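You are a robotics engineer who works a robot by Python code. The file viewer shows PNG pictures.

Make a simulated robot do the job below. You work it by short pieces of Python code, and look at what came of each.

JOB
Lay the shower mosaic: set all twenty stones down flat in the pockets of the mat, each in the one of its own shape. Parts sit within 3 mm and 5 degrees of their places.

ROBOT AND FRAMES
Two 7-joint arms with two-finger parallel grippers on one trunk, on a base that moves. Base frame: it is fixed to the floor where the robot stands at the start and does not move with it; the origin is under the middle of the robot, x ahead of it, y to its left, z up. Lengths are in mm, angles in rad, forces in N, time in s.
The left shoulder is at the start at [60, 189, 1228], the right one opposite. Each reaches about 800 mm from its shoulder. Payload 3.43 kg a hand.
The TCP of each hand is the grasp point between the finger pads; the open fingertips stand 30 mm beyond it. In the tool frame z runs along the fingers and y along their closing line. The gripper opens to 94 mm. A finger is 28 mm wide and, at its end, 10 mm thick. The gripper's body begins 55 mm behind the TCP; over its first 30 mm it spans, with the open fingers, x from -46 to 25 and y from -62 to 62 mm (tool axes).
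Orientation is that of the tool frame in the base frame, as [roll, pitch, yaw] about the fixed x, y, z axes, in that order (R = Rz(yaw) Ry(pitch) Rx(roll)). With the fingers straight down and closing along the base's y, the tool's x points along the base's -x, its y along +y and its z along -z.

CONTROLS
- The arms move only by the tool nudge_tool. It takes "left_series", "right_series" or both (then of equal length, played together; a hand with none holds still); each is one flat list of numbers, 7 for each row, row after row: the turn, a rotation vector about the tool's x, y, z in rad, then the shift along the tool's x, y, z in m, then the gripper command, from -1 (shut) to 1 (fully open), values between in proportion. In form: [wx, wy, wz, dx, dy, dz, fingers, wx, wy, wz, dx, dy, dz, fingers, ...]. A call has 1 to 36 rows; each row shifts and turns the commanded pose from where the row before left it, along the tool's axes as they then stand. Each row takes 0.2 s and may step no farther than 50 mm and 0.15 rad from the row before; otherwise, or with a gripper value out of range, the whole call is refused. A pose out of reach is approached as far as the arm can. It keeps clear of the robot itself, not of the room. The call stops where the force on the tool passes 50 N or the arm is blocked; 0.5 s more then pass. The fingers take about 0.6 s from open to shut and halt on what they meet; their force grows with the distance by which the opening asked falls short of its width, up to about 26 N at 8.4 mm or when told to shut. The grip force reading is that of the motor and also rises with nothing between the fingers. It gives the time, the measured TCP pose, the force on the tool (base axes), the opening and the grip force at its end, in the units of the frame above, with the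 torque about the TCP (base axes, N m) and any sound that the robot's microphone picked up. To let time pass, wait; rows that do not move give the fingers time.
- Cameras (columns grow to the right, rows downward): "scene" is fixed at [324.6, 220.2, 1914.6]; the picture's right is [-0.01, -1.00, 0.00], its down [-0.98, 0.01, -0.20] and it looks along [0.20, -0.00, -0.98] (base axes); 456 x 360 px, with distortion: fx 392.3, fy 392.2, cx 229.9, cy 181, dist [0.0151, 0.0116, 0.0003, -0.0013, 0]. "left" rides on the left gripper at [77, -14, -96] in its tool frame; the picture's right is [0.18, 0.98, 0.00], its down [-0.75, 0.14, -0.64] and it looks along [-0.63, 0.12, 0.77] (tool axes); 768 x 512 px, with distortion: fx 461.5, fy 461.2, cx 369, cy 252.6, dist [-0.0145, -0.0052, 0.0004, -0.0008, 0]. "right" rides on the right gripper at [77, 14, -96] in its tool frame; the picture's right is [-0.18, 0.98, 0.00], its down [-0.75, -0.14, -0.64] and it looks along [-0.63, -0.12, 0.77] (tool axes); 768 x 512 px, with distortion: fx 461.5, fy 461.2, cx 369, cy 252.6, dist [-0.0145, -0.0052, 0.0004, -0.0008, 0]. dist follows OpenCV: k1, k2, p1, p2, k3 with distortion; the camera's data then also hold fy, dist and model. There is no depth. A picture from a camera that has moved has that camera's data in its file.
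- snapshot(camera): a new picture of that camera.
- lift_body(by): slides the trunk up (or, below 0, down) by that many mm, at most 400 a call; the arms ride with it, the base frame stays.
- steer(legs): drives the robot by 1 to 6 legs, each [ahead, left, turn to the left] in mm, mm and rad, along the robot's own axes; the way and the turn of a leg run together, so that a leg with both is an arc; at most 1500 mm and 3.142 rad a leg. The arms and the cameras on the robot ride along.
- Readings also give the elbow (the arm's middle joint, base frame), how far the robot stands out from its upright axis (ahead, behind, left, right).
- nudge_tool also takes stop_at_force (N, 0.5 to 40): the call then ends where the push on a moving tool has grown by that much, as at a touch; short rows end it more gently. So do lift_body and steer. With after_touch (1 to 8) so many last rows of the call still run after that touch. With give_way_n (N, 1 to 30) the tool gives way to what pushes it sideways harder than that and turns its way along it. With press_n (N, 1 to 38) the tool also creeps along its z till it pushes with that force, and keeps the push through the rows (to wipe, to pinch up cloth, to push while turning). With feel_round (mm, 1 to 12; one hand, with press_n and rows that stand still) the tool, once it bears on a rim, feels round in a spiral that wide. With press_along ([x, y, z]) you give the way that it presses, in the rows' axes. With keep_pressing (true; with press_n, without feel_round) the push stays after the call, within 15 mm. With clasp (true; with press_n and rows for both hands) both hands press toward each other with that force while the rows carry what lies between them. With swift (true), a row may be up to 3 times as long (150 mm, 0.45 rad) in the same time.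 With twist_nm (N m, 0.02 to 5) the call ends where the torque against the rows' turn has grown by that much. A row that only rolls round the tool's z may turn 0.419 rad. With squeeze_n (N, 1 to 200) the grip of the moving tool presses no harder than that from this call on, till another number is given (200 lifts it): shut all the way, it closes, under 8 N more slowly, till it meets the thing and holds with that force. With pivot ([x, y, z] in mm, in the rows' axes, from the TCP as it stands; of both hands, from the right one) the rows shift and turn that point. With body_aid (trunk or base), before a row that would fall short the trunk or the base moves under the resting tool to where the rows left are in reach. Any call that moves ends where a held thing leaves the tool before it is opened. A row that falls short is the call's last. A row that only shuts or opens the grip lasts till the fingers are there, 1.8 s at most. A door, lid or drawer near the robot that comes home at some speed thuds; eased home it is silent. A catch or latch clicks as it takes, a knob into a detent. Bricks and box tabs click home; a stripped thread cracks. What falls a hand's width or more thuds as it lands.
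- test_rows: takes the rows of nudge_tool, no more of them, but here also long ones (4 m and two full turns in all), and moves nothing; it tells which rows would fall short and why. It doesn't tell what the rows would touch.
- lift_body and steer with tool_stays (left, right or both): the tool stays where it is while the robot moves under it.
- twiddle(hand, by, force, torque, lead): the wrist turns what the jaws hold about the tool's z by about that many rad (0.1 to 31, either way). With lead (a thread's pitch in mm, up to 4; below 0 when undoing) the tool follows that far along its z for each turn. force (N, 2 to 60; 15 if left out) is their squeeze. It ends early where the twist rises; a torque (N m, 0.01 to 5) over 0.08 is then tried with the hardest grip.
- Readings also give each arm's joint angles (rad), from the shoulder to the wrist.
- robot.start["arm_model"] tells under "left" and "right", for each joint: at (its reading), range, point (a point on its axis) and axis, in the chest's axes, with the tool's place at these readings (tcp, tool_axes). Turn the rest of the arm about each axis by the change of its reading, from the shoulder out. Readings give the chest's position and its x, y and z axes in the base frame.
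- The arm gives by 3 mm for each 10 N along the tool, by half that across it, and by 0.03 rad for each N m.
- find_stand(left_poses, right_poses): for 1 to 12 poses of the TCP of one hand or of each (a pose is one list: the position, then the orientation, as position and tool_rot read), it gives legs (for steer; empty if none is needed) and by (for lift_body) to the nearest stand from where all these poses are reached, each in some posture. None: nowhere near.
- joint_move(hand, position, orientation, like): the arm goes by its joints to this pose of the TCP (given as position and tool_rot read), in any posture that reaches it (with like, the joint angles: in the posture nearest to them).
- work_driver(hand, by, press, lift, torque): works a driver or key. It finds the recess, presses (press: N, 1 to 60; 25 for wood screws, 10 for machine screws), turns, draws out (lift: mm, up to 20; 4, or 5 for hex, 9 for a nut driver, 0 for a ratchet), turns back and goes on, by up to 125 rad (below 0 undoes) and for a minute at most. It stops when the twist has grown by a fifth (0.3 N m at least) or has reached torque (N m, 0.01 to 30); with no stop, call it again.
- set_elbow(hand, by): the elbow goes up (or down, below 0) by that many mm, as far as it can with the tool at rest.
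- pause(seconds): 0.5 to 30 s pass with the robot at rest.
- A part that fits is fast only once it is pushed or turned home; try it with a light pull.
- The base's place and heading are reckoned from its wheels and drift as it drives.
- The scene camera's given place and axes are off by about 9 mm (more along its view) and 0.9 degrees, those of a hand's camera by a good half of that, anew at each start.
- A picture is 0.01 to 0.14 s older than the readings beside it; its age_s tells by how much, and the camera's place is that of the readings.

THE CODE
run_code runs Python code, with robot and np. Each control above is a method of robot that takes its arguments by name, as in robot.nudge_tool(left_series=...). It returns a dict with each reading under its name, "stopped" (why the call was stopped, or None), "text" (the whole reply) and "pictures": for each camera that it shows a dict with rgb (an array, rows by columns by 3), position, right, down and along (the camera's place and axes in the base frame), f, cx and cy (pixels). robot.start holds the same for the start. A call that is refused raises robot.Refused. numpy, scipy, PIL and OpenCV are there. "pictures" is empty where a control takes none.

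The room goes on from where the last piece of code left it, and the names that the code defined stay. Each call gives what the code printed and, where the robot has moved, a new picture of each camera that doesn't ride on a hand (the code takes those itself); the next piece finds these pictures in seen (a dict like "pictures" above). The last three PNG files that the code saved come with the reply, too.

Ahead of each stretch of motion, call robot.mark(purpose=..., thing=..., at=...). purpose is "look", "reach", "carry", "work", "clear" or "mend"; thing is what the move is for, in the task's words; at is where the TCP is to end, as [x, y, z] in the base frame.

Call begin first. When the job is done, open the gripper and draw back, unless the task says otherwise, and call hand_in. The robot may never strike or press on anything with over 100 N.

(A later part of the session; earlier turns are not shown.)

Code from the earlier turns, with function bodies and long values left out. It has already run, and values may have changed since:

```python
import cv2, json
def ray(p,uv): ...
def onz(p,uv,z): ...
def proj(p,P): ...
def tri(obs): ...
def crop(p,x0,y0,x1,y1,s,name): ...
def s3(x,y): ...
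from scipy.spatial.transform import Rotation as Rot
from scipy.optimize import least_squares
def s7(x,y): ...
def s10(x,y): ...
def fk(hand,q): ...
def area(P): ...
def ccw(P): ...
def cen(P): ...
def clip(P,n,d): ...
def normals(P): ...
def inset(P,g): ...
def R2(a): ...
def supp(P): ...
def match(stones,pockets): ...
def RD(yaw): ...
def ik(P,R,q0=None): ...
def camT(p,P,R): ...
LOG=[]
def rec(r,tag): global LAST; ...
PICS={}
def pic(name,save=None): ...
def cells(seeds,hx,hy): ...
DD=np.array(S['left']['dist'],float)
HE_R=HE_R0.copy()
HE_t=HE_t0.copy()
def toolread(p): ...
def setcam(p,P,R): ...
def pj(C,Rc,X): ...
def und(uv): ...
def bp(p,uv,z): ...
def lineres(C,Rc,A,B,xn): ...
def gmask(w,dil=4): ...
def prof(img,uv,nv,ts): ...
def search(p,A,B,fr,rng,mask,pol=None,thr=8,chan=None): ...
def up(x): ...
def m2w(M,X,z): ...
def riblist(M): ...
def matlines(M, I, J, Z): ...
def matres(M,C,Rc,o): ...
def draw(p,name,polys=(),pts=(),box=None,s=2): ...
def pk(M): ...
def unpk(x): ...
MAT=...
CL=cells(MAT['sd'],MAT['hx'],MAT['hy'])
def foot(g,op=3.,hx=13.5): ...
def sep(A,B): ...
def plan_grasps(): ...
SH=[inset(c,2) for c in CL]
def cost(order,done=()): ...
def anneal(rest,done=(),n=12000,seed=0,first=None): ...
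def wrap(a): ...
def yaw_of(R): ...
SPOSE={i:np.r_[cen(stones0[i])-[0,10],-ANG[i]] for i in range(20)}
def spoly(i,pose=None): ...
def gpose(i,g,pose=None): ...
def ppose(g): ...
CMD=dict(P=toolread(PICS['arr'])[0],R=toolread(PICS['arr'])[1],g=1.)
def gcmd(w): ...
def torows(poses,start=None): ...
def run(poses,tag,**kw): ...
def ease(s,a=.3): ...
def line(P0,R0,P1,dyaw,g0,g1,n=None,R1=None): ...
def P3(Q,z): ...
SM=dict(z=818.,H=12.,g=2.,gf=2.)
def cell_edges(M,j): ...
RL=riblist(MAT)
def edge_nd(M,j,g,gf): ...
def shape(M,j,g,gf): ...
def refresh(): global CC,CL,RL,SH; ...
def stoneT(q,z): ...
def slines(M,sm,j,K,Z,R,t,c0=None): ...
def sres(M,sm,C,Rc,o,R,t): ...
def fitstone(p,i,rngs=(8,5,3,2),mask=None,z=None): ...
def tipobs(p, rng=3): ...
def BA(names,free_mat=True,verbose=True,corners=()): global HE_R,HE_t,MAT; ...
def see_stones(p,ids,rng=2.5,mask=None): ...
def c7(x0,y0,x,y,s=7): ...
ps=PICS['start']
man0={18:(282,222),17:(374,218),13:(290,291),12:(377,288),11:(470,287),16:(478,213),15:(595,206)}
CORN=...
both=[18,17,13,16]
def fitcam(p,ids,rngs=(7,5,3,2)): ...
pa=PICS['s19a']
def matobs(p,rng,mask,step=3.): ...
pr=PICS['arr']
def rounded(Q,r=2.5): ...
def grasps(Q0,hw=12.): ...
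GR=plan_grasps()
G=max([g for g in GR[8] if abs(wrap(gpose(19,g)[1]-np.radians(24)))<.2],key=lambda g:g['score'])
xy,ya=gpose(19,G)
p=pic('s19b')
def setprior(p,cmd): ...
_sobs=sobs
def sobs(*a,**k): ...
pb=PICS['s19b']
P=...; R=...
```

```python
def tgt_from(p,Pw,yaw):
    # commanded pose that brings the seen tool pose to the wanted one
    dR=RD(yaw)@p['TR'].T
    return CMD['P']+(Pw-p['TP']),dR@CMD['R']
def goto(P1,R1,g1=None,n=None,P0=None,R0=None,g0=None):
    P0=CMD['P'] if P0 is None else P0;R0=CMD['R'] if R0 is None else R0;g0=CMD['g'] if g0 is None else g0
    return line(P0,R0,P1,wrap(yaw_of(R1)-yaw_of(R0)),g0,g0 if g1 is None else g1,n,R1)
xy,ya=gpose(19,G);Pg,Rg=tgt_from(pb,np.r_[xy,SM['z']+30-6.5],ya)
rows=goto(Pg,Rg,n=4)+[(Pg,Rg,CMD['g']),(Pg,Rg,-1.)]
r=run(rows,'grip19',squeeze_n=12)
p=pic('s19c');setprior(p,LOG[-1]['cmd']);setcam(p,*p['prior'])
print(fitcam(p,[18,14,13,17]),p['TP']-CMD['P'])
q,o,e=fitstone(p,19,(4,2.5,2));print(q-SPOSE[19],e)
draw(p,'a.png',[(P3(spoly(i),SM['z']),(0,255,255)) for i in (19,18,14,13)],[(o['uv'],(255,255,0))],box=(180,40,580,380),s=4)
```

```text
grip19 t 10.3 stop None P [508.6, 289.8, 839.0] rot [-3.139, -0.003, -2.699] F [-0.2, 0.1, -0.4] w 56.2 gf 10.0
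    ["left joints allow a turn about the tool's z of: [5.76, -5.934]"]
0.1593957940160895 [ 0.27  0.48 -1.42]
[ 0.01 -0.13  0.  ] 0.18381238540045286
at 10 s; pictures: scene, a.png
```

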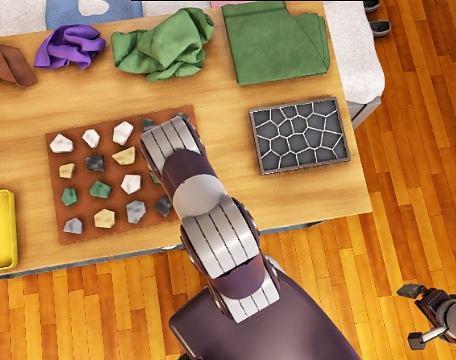

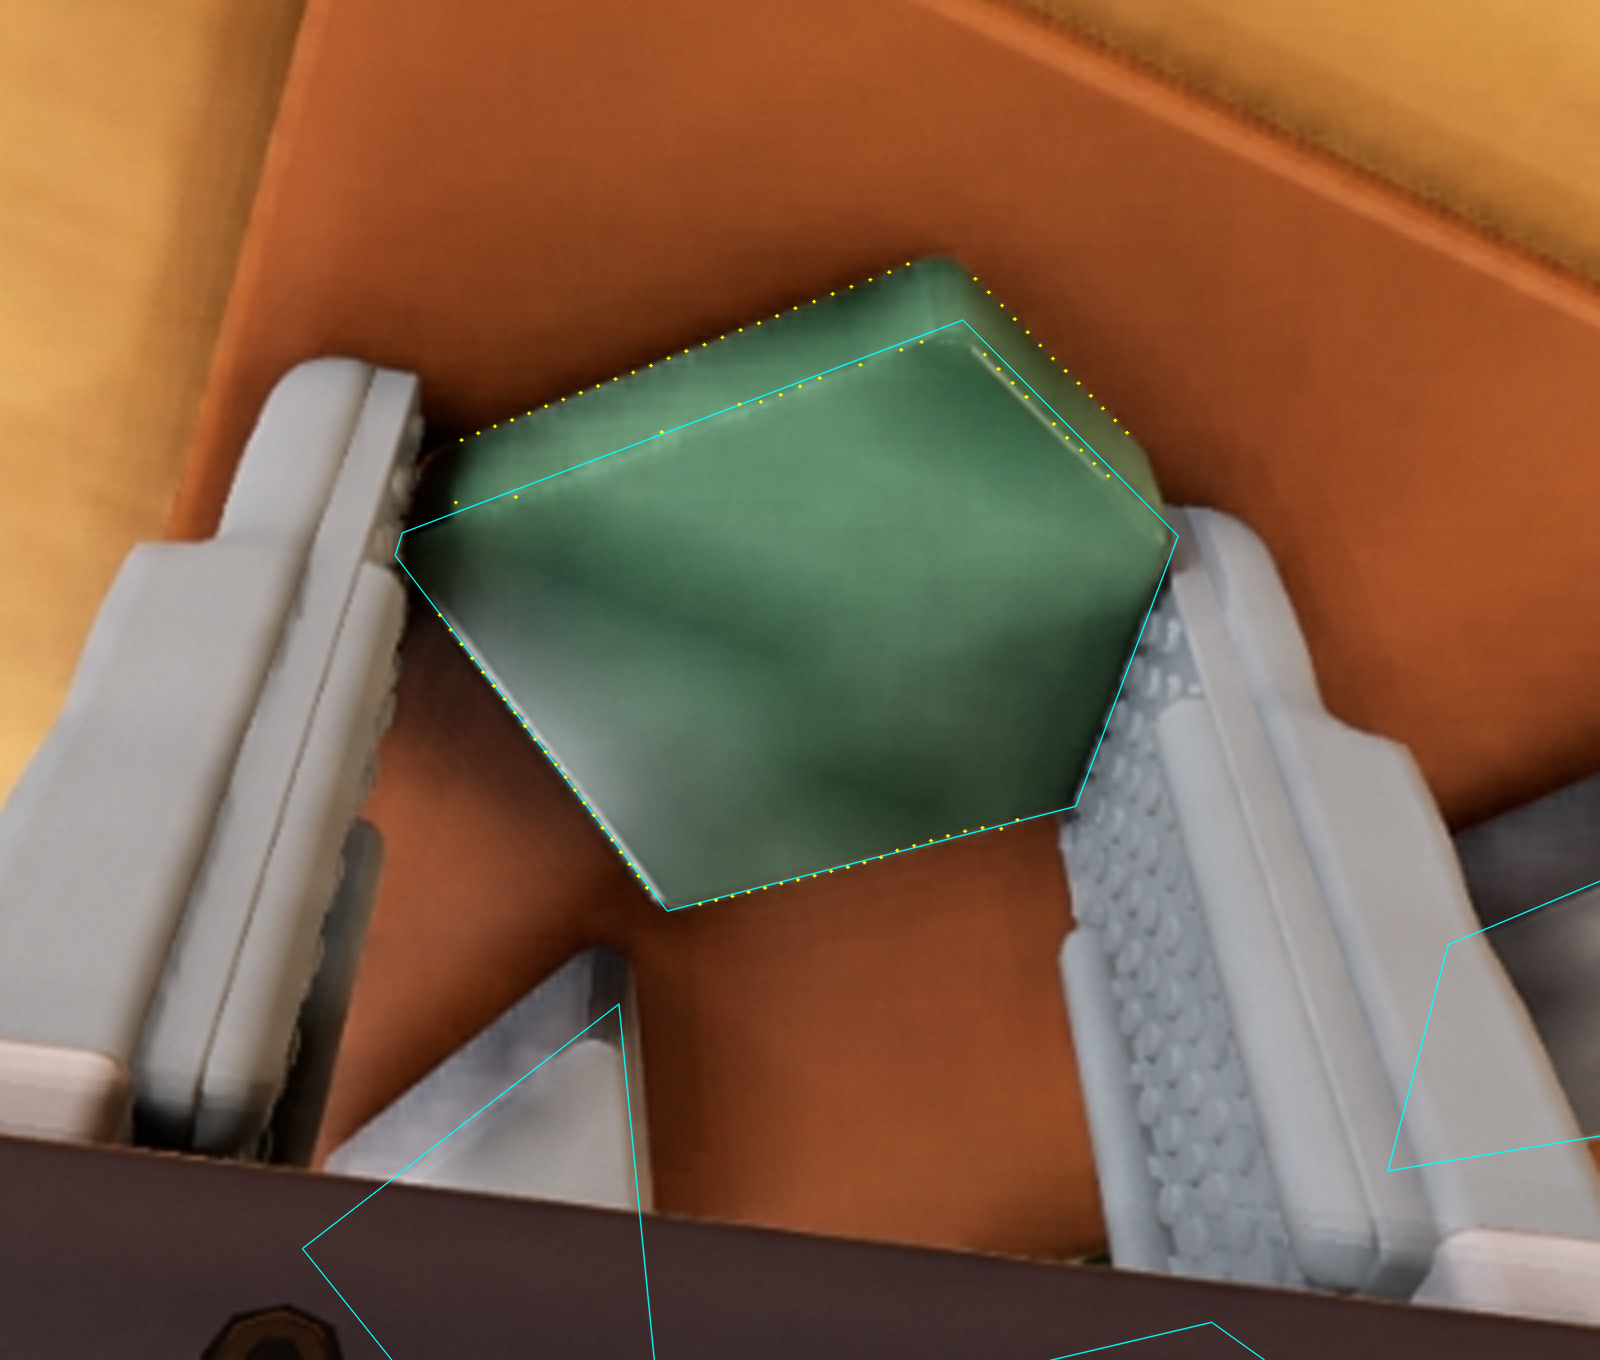

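```python
SHO=np.array([297.,174.3])
def armyaw(P): return np.arctan2(P[1]-SHO[1],P[0]-SHO[0])
def q7(P,yaw): return wrap(yaw-armyaw(P))
def arc(P0,R0,P1,R1,zc,g0,g1,rise=14.,vend=0):
    y0=yaw_of(R0);y1=yaw_of(R1)
    dy=q7(P1,y1)-q7(P0,y0)+wrap(armyaw(P1)-armyaw(P0))
    E0=Rot.from_matrix(RD(y0).T@R0).as_rotvec();E1=Rot.from_matrix(RD(y1).T@R1).as_rotvec()
    nh=int(np.ceil(max(np.linalg.norm((P1-P0)[:2])/44,abs(dy)/.145,3)/.78));out=[]
    pre=[P0[2]+rise*.3,P0[2]+rise] if rise>0 else []
    for z in pre: out.append((np.r_[P0[:2],z],R0,g0))
    zs=P0[2]+rise
    for k in range(1,nh+1):
        s=float(ease(k/nh,.22));up=1-(1-min(1,k/3))**2;dn=float(ease(1-(nh+vend-k)/min(5,nh-1),.4))
        z=zs+(zc-zs)*up+(P1[2]-zc)*dn
        out.append((np.r_[P0[:2]+(P1-P0)[:2]*s,z],RD(y0+dy*s)@Rot.from_rotvec(E0*(1-s)+E1*s).as_matrix(),g0+(g1-g0)*s))
    for k in range(1,vend+1):
        dn=float(ease(1-(vend-k)/min(5,nh-1),.4));out.append((np.r_[P1[:2],zc+(P1[2]-zc)*dn],R1,g1))
    return out
# stone in the tool frame
def inhand(p,q,z):
    R,t=stoneT(q,z);return p['TR'].T@R,p['TR'].T@(t-p['TP'])
HELD=dict(i=19,j=8,G=G);HELD['R'],HELD['t']=inhand(p,q,SM['z']);print(HELD['t'])
def seat_pose(j,Rs,ts,dz=0.):
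    # tool pose that has the held stone dz above its seat
    Rw=Rot.from_euler('z',MAT['phi']).as_matrix();tw=m2w(MAT,CC[j],MAT['z']-MAT['h']+SM['H']+dz)[0]
    Rt=Rw@Rs.T;return tw-Rt@ts,Rt
Pt,Rt=seat_pose(8,HELD['R'],HELD['t'],55);Rt=RD(yaw_of(Rt));print(Pt,np.degrees(yaw_of(Rt)))
robot.mark(purpose='carry',thing='green stone to its pocket',at=[float(v) for v in Pt-[0,0,55]])
rows=arc(CMD['P'],CMD['R'],Pt,Rt,Pt[2]+2,-1.,-1.);print(len(rows))
r=run(rows,'carry19')
p=pic('c19a');setprior(p,LOG[-1]['cmd']);setcam(p,*p['prior'])
def heldpoly(p,z=0):
    Q=SH[HELD['j']]-CC[HELD['j']];return (P3(Q,z)@HELD['R'].T+HELD['t'])@p['TR'].T+p['TP']
draw(p,'a.png',[(m2w(MAT,c,MAT['z']),(255,0,0)) for c in CL]+[(heldpoly(p),(0,255,255))])
```

```text
[ 0.62  3.81 21.66]
[736.53 -69.3  898.77] -48.43659504926815
15
carry19 t 13.6 stop None P [735.9, -70.6, 899.0] rot [-3.14, 0.001, 2.299] F [1.1, -1.1, -1.2] w 56.2 gf 9.2
    ["left joints allow a turn about the tool's z of: [2.618, -3.316]"]
at 14 s; pictures: scene, a.png
```

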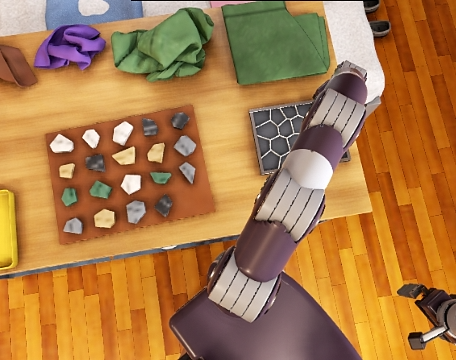

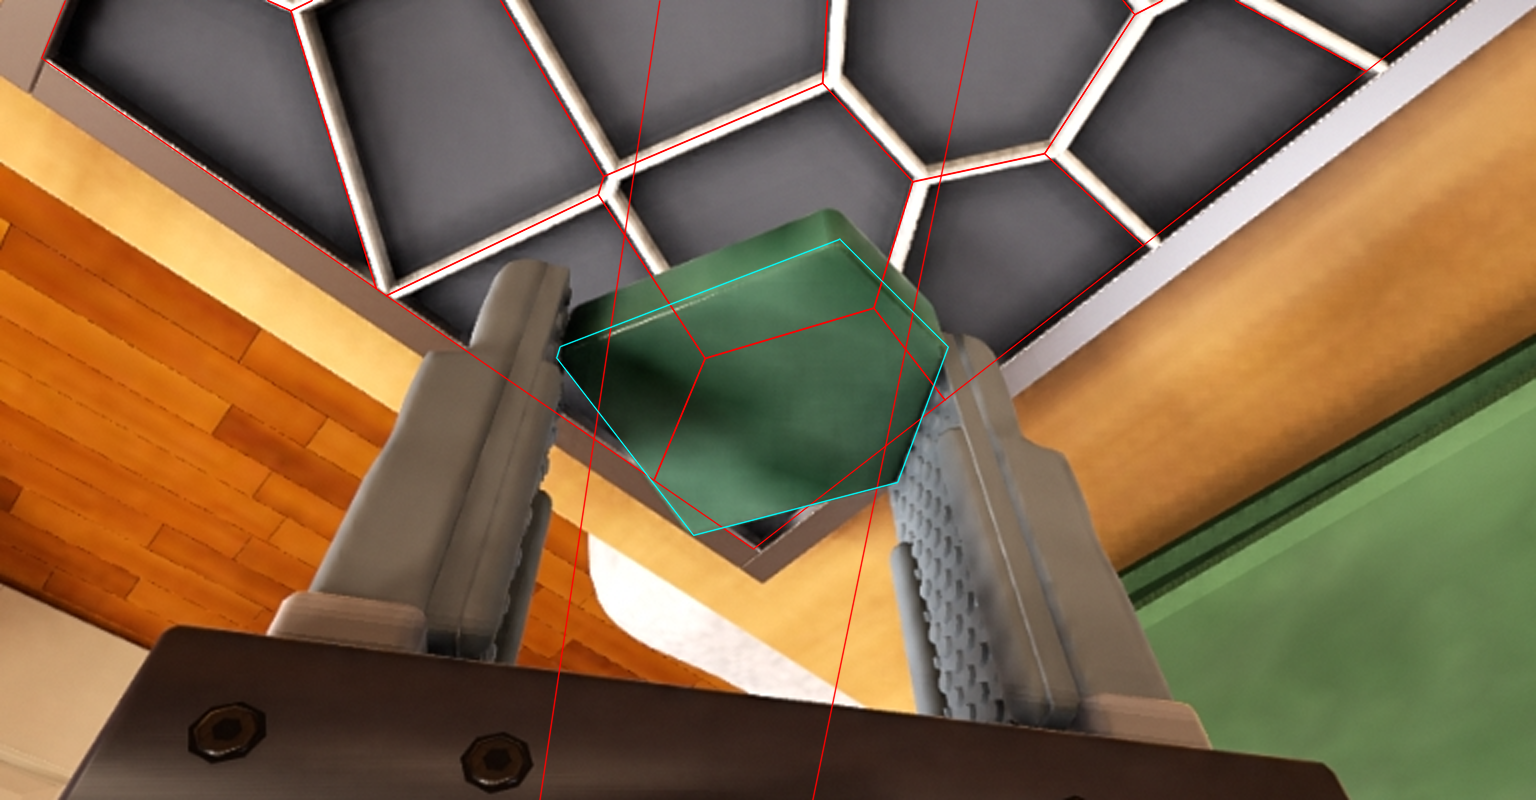

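```python
def pj(C,Rc,X):
    c=(np.atleast_2d(X)-C)@Rc.T;z=np.maximum(c[:,2],1);x=c[:,0]/z;y=c[:,1]/z
    k1,k2,p1,p2,k3=DD;r2=x*x+y*y;m=r2<1.6;r2=np.minimum(r2,1.6);q=1+k1*r2+k2*r2*r2
    return np.c_[461.5*(x*q+m*(2*p1*x*y+p2*(r2+2*x*x)))+369,461.2*(y*q+m*(p1*(r2+2*y*y)+2*p2*x*y))+252.6]
def prism_mask(m,p,Xtop,Xbot):
    uv=np.clip(pj(p['C'],p['Rc'],np.r_[Xtop,Xbot]),-3000,3000)
    cv2.fillConvexPoly(m,cv2.convexHull(uv.round().astype(np.int32)),1)
PLACED=[]
def zseat(): return MAT['z']-MAT['h']+SM['H']
def matmask(p,held=True,dil=4,placed=None):
    m=np.zeros((512,768),np.uint8)
    if held: prism_mask(m,p,heldpoly(p),heldpoly(p,-SM['H']))
    for j in (PLACED if placed is None else placed):
        Q=inset(SH[j],-.6);prism_mask(m,p,m2w(MAT,Q,zseat()),m2w(MAT,Q,MAT['z']))
    return cv2.dilate(m,np.ones((2*dil+1,2*dil+1),np.uint8))|gmask(p['w'])
def fitmat(p,rngs=(7,4,2.5,2),held=True,free=(.3,.3,.3,3,3,3),placed=None):
    P0,R0=p['TP'].copy(),p['TR'].copy();d=np.zeros(6)
    for rng in rngs:
        o=matobs(p,rng,matmask(p,held,placed=placed),step=2.)
        def ps_(d): return P0+d[:3],Rot.from_rotvec(d[3:]/100).as_matrix()@R0
        def f(d):
            P,R=ps_(d);r=matres(MAT,P+R@HE_t,HE_R@R.T,o);s=max(.3,rng/6)
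            return np.r_[np.sign(r)*np.sqrt(2*s*s*(np.sqrt(1+(r/s)**2)-1)),d*free]
        s=least_squares(f,d);d=s.x;setcam(p,*ps_(d))
    p['mo']=o;return len(o['I']),round(float(np.median(np.abs(s.fun[:-6]))),2),d
p=PICS['c19a'];print(fitmat(p))
pc=PICS['s19c'];NAMES=['start','arr','s19a','s19b','s19c','c19a']
for it in range(2):
    see_stones(ps,[18,17,13,16,12,11,15]);see_stones(pa,[19,18,17,14,13,9,8,16]);see_stones(pb,[19,18,17,14,13]);see_stones(pc,[19,18,17,14]);pr['mo']=matobs(pr,2.5,gmask(94));p['mo']=matobs(p,2.5,matmask(p),2.)
    BA(NAMES,corners=CORN,verbose=it==1)
draw(p,'a.png',[(m2w(MAT,c,MAT['z']),(255,0,0)) for c in CL],[(p['mo']['uv'],(0,255,0))],box=(0,0,400,220),s=4)
draw(p,'b.png',[(m2w(MAT,c,MAT['z']),(255,0,0)) for c in CL],[(p['mo']['uv'],(0,255,0))],box=(368,0,768,220),s=4)
```

```text
(514, 0.14, array([-0.83, -2.41, -1.36,  0.21, -0.18,  0.12]))
  start [ 4.64 -4.08  0.07 -0.   -0.   -1.53] med 0.04 588
  arr [ 0.52  0.19  0.06  0.02 -0.02  0.02] med 0.06 933
  s19a [-0.14 -0.11  0.06  0.01 -0.01 -0.03] med 0.06 657
  s19b [-0.09 -0.05  0.3  -0.02 -0.01  0.05] med 0.07 316
  s19c [ 0.17  0.22 -0.38 -0.03  0.   -0.  ] med 0.11 222
  c19a [-0.29 -0.1  -0.03 -0.01 -0.    0.01] med 0.06 521
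HE [ 2.03 -1.03 -2.65 -0.02  0.51  0.27] +- [0.32 0.33 0.32 0.16 0.19 0.21]
MAT [698.76 -12.57  16.81  90.71 123.66   4.18   2.4    9.13 817.25] +- [0.62 0.63 0.26 0.42 0.56 0.29 0.08 0.19 1.17]
SM [818.92  12.13   2.07   1.09  13.43] +- [1.08 0.27 0.19 0.28 0.11] corner [-0.06  0.07  0.25 -0.58 -0.36 -0.56 -0.14  1.38  0.21  0.21 -0.56 -0.17  0.08  0.1   0.56 -0.4 ]
at 14 s; pictures: a.png, b.png
```

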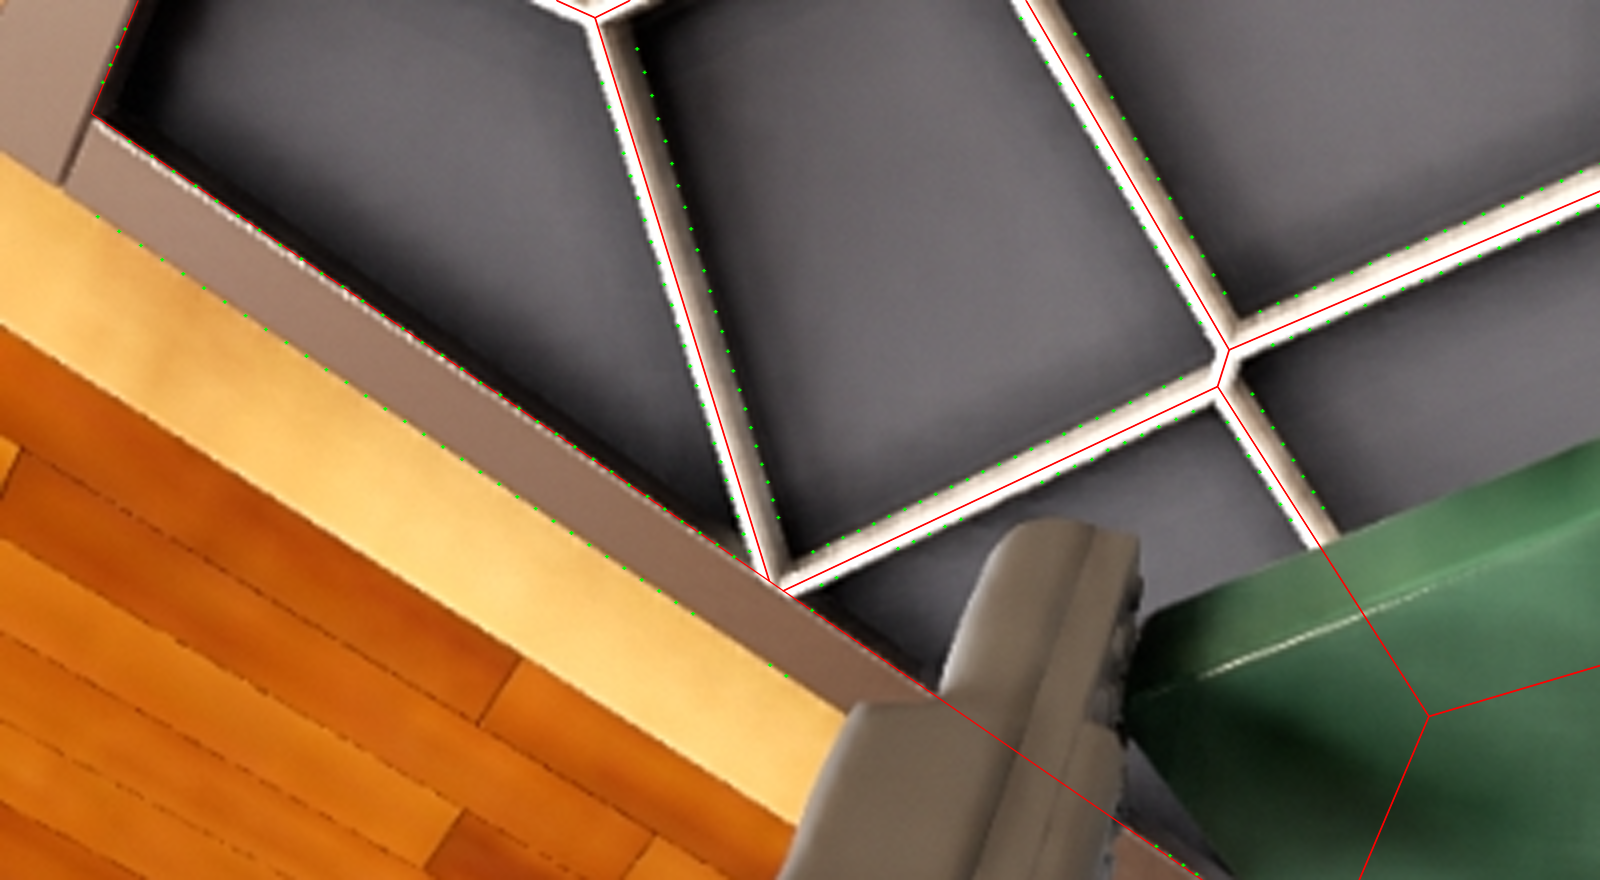

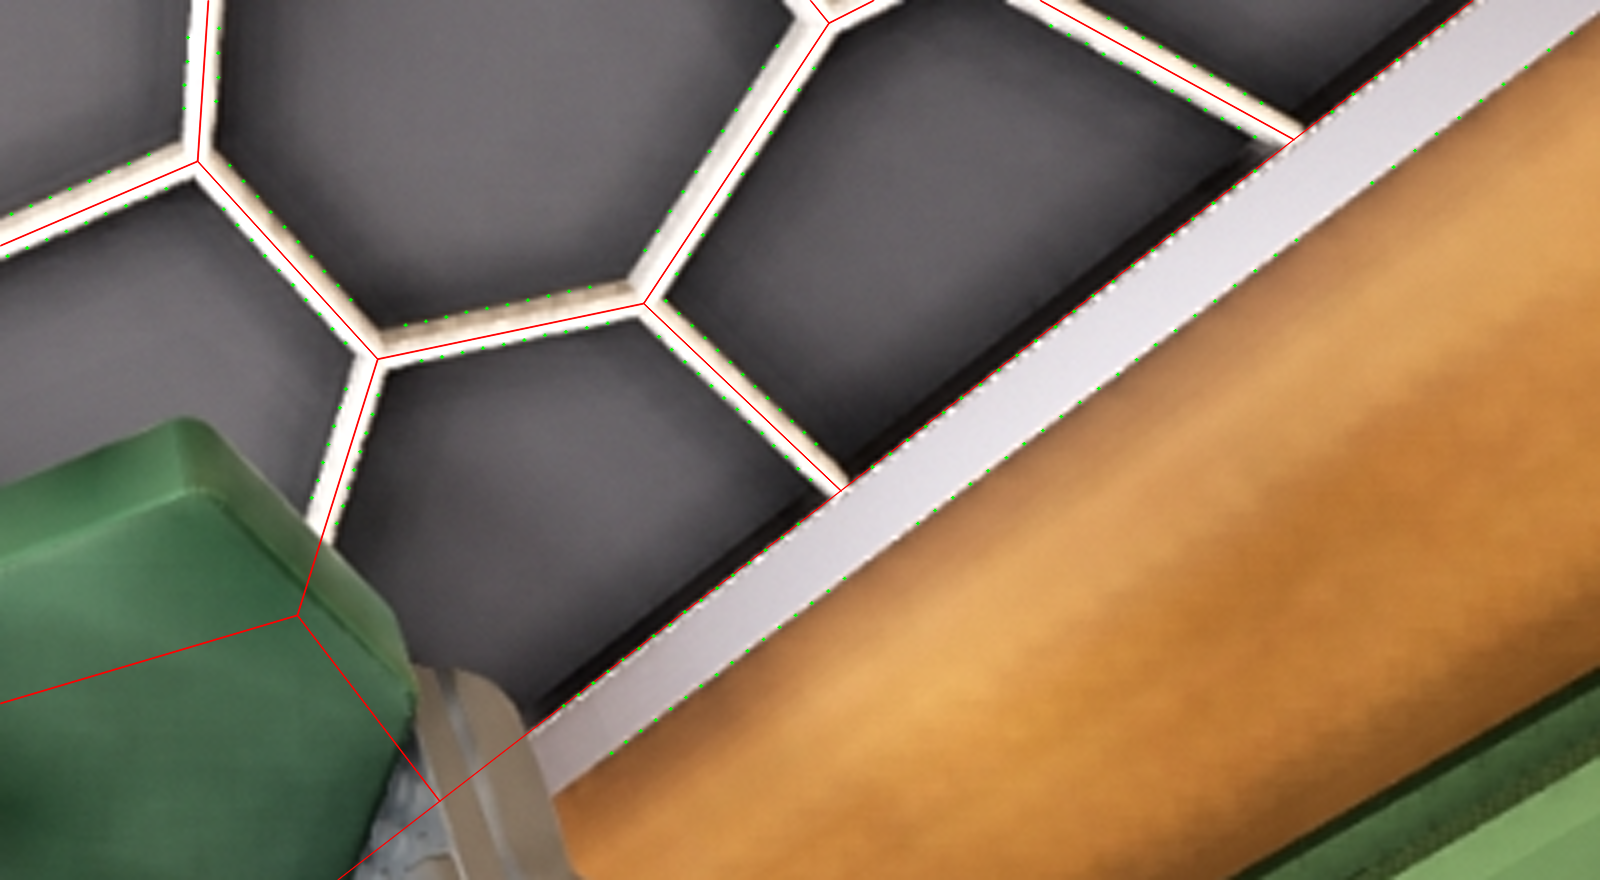

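```python
def fitheld(p,rngs=(4,2.5,2),pri=(.2,.2,2.,1.,1.,.2),upd=True):
    R0,t0=HELD['R'],HELD['t'];q=dict(rgb=p['rgb'],C=HE_t,Rc=HE_R);mask=gmask(p['w'],3);d=np.zeros(6)
    def ps_(d): return Rot.from_rotvec(d[3:]/100).as_matrix()@R0,t0+d[:3]
    for rng in rngs:
        o=sobs(q,HELD['j'],*ps_(d),rng,mask,step=1.,inner=False,thr=6)
        def f(d):
            r=sres(MAT,SM,HE_t,HE_R,o,*ps_(d));s=max(.4,rng/6)
            return np.r_[np.sign(r)*np.sqrt(2*s*s*(np.sqrt(1+(r/s)**2)-1))*.6,d*pri]
        s=least_squares(f,d);d=s.x
    if upd: HELD['R'],HELD['t']=ps_(d)
    p['ho']=o;return len(o['K']),o['n'],round(float(np.median(np.abs(s.fun[:-6])))/.6,2),d
HELD['R'],HELD['t']=inhand(pc,SPOSE[19],SM['z']);print(HELD['t'])
print(fitheld(pc,upd=False));print(fitheld(p,upd=False));print(fitheld(p,pri=(.2,.2,.1,.1,.1,.2),upd=False))
Pt,Rt=seat_pose(8,HELD['R'],HELD['t'],MAT['h']+4);Pc,Rc_=tgt_from(p,Pt,yaw_of(Rt));print(Pc-CMD['P'])
r=run(goto(Pc,Rc_,n=4),'low19')
p=pic('c19b');setprior(p,LOG[-1]['cmd']);setcam(p,*p['prior']);print(fitmat(p,(5,3,2)),p['TP']-CMD['P'])
print(fitheld(p,upd=False))
Pt,Rt=seat_pose(8,HELD['R'],HELD['t'],0);print('to go',Pt-p['TP'],np.degrees(Rot.from_matrix(Rt@p['TR'].T).as_rotvec()))
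draw(p,'a.png',[(m2w(MAT,c,MAT['z']),(255,0,0)) for c in CL]+[(heldpoly(p),(0,255,255))],[(p['mo']['uv'],(0,255,0)),(p['ho']['uv'],(255,255,0))],box=(180,20,580,340),s=4)
```

```text
[ 1.2   3.7  20.65]
(120, 144, 0.15, array([ 0.05, -0.02,  0.03,  0.06, -0.2 , -0.3 ]))
(113, 144, 0.19, array([-0.05, -0.18, -0.07,  0.15, -0.08,  0.79]))
(114, 144, 0.15, array([ 0.11, -0.03, -0.32,  1.65, -0.04,  1.43]))
[  0.99   3.27 -44.75]
low19 t 15.4 stop None P [737.2, -65.3, 853.7] rot [3.139, -0.005, 2.297] F [-0.4, -0.7, -1.4] w 56.2 gf 10.3
    ["left joints allow a turn about the tool's z of: [2.618, -3.316]"]
(531, 0.12, array([-0.63, -0.07,  1.34, -0.01,  0.1 ,  0.22])) [-0.9   0.15  1.4 ]
(100, 144, 0.08, array([ 0.27, -0.21, -0.3 ,  0.15, -0.23,  0.59]))
to go [ 0.28 -1.25 -9.56] [-0.3   0.12 -0.07]
at 15 s; pictures: scene, a.png
```

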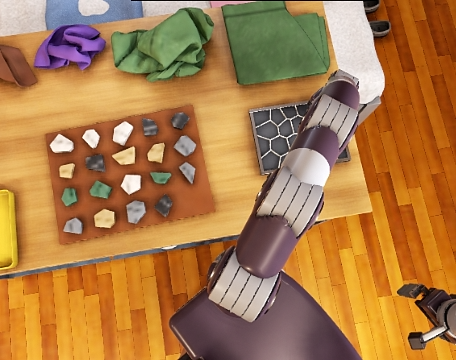

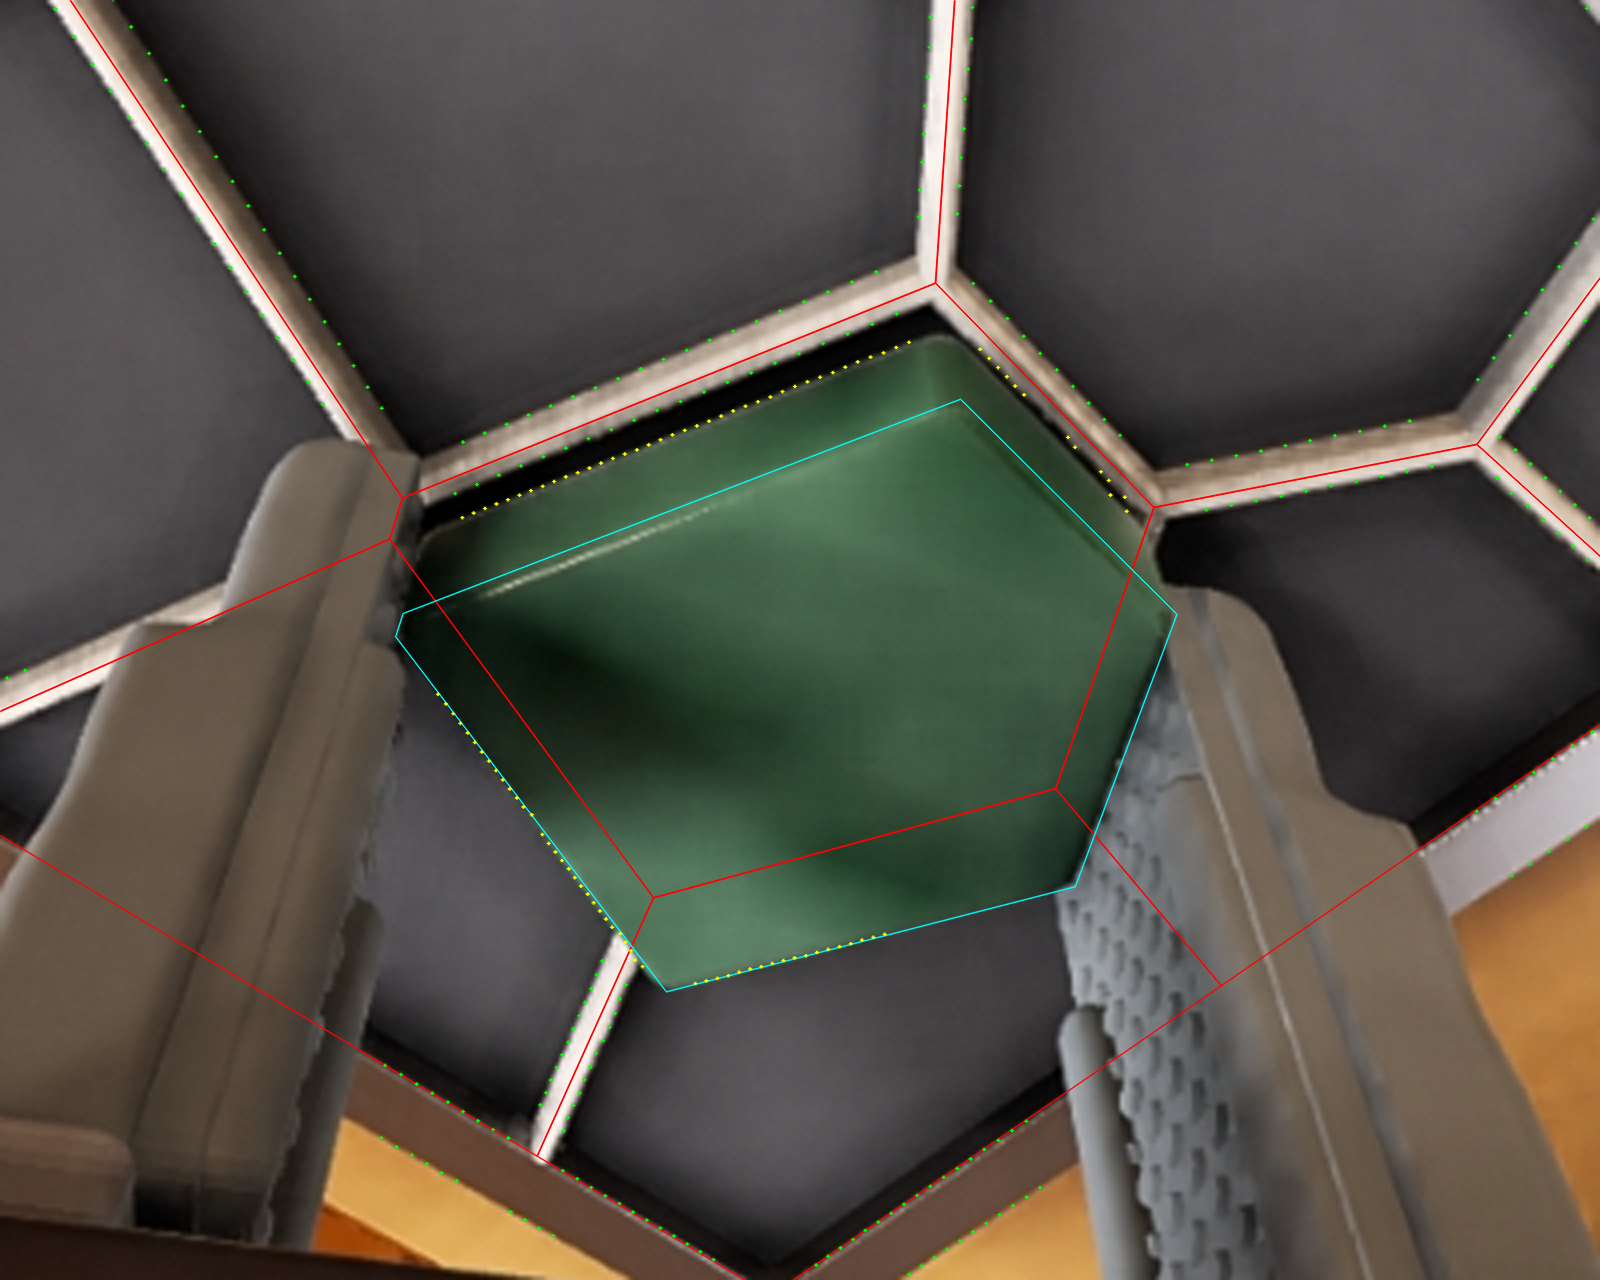

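```python
NAMES.append('c19b')
BA(NAMES,corners=CORN)
HELD['R'],HELD['t']=inhand(pc,SPOSE[19],SM['z']);print(HELD['t']);print(fitheld(p,pri=(.2,.2,4.,3.,3.,.2)))
Pt,Rt=seat_pose(8,HELD['R'],HELD['t'],0);print('to go',Pt-p['TP'],np.degrees(Rot.from_matrix(Rt@p['TR'].T).as_rotvec()),'tips over ribs',p['TP'][2]-30-MAT['z'])
Pc,Rc_=tgt_from(p,Pt,yaw_of(Rt));z0=CMD['P'][2]
rows=[(np.r_[Pc[:2],z],Rc_,-1.) for z in np.linspace(z0,Pc[2]-.5,6)[1:]]
r=run(rows,'set19',stop_at_force=3)
p=pic('c19c');setcam(p,*toolread(p));print(fitmat(p,(6,3,2)),p['TP'],CMD['P'])
print(fitheld(p,upd=False))
Pt,Rt=seat_pose(8,HELD['R'],HELD['t'],0);print('to go',Pt-p['TP'],np.degrees(Rot.from_matrix(Rt@p['TR'].T).as_rotvec()),'tips over ribs',p['TP'][2]-30-MAT['z'])
draw(p,'a.png',[(heldpoly(p),(0,255,255))],[(p['mo']['uv'],(0,255,0)),(p['ho']['uv'],(255,255,0))],box=(180,20,580,340),s=4)
```

```text
start [ 4.57 -4.15  0.1  -0.   -0.   -1.52] med 0.04 588
  arr [ 0.6   0.56 -0.08  0.04 -0.02  0.01] med 0.07 933
  s19a [-0.13 -0.11  0.06  0.01 -0.01 -0.03] med 0.06 657
  s19b [-0.09 -0.05  0.3  -0.02 -0.01  0.05] med 0.07 316
  s19c [ 0.16  0.22 -0.39 -0.03  0.   -0.  ] med 0.1 222
  c19a [ 0.06 -0.17 -0.62 -0.01 -0.02 -0.04] med 0.06 521
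  c19b [-0.38 -0.14  0.67 -0.02  0.01  0.07] med 0.08 537
HE [ 2.01 -1.09 -2.66 -0.    0.5   0.31] +- [0.29 0.31 0.31 0.15 0.16 0.2 ]
MAT [699.2  -12.64  16.79  91.03 124.     4.1    2.36   9.14 816.16] +- [0.49 0.48 0.24 0.36 0.48 0.19 0.06 0.16 0.89]
SM [818.89  12.15   2.16   1.15  13.43] +- [1.07 0.27 0.18 0.26 0.11] corner [-0.03  0.02  0.23 -0.62 -0.36 -0.51 -0.17  1.42  0.24  0.17 -0.57 -0.2   0.08  0.15  0.54 -0.37]
[ 1.31  3.7  20.67]
(98, 144, 0.1, array([-0.03, -0.24, -0.1 ,  0.  , -0.05,  0.44]))
to go [ 0.84 -1.28 -9.95] [-0.27  0.19  0.23] tips over ribs 8.58414154522302
set19 t 16.9 stop stopped in row 5 (left hand): the force on the tool changed by as much as was asked; the commanded pose now lies on the row's line, as far along as the tool got P [738.7, -66.2, 849.5] rot [-3.14, 0.0, 2.299] F [-0.6, 0.3, 1.1] w 56.1 gf 12.8
    ["left joints allow a turn about the tool's z of: [2.618, -3.316]", "stopped in row 5 (left hand): the force on the tool changed by as much as was asked; the commanded pose now lies on the row's line, as far along as the tool got"]
(491, 0.08, array([-0.1 , -0.08, -0.49,  0.08,  0.01, -0.03])) [737.93 -66.41 849.72] [738.37 -67.31 843.57]
(100, 144, 0.13, array([ 0.36,  0.09, -0.43,  0.23, -0.21,  0.37]))
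to go [-0.22 -0.82 -4.93] [0.08 0.2  0.21] tips over ribs 3.5603283593784454
at 17 s; pictures: scene, a.png
```

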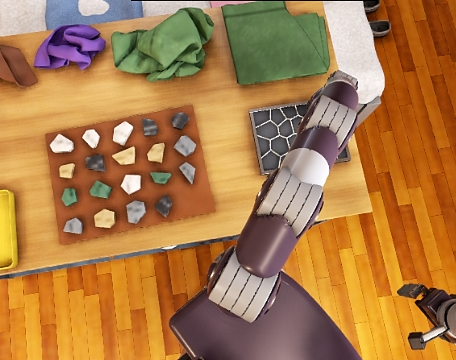

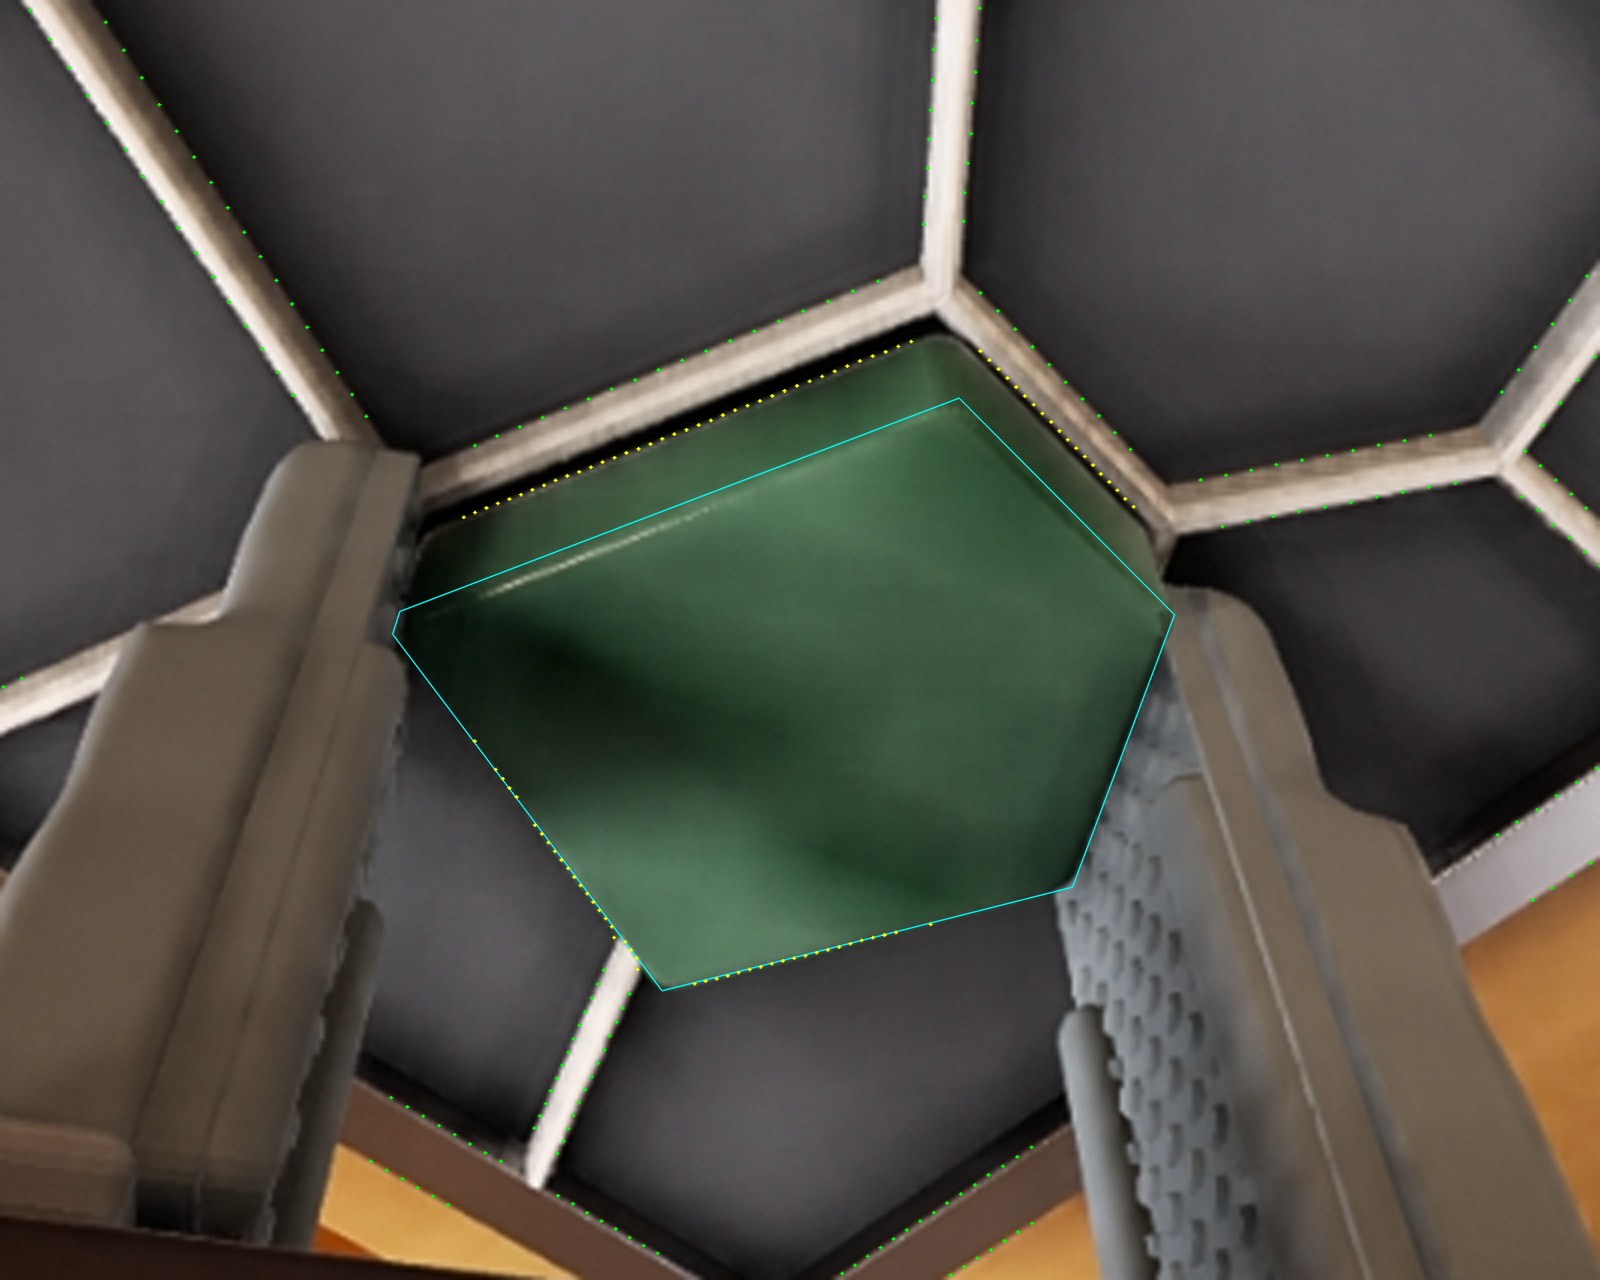

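```python
for L in LOG: print(L['tag'],L['left_contact_force'],L['left_wrist_torque'],np.array(L['left_joint angles']).round(3).tolist(),L['chest position'])
for n in NAMES[2:]: print(n,PICS[n]['TP']-PICS[n]['cmd'][0],np.degrees(Rot.from_matrix(PICS[n]['TR']@PICS[n]['cmd'][1].T).as_rotvec()),PICS[n]['age_s'])
r=robot.pause(seconds=1);rec(r,'pause');print(r['left_wrist_torque'])
p2=pic('c19d');setcam(p2,p['TP'],p['TR']);print(fitmat(p2,(3,2)))
crop(p2,380,80,500,190,12,'a.png');crop(p2,260,110,380,190,12,'b.png')
```

```text
drive [0.1, 0.0, 0.0] [-0.01, -0.01, 0.01] [0.749, 0.37, 0.476, 1.805, 0.0, 0.492, -0.749] [112.6, 103.4, 1228.9]
to19 [0.3, -0.4, -0.8] [0.0, 0.05, -0.01] [1.466, 0.183, 0.82, 2.077, 0.045, 0.061, -0.199] [114.2, 103.8, 1225.5]
hov19 [-0.2, -0.5, -0.2] [0.0, 0.02, 0.0] [1.398, 0.424, 1.068, 1.73, 0.019, -0.082, -0.08] [113.0, 104.7, 1223.8]
grip19 [-0.2, 0.1, -0.4] [-0.03, 0.03, -0.03] [1.4, 0.531, 1.103, 1.621, -0.023, -0.11, -0.04] [113.1, 104.8, 1223.8]
carry19 [1.1, -1.1, -1.2] [0.04, 0.01, 0.02] [0.389, 1.101, 0.297, 1.066, 0.003, 0.672, -0.339] [113.7, 102.7, 1227.6]
low19 [-0.4, -0.7, -1.4] [0.01, 0.01, -0.01] [0.394, 1.225, 0.291, 0.983, -0.007, 0.646, -0.335] [113.8, 102.7, 1227.6]
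set19 [-0.6, 0.3, 1.1] [-0.01, -0.01, 0.01] [0.398, 1.246, 0.286, 0.965, 0.002, 0.646, -0.344] [113.4, 102.8, 1227.5]
s19a [-0.35 -0.16  0.07] [-0.05 -0.08 -0.22] 0.045
s19b [-0.11  0.66  0.85] [ 0.17 -0.08  0.11] 0.047
s19c [ 0.16  0.65 -0.88] [-0.03  0.01  0.04] 0.034
c19a [-0.27 -1.16 -0.57] [-0.18 -0.01  0.1 ] 0.023
c19b [-0.65  0.08  0.73] [0.14 0.04 0.11] 0.026
pause t 17.9 stop None P [738.7, -66.2, 849.5] rot [-3.14, -0.001, 2.299] F [0.1, 0.4, 1.5] w 56.1 gf 13.0
[0.03, -0.01, 0.03]
(491, 0.08, array([ 0.01, -0.02, -0.01,  0.02,  0.01,  0.02]))
at 18 s; pictures: scene, a.png, b.png
```

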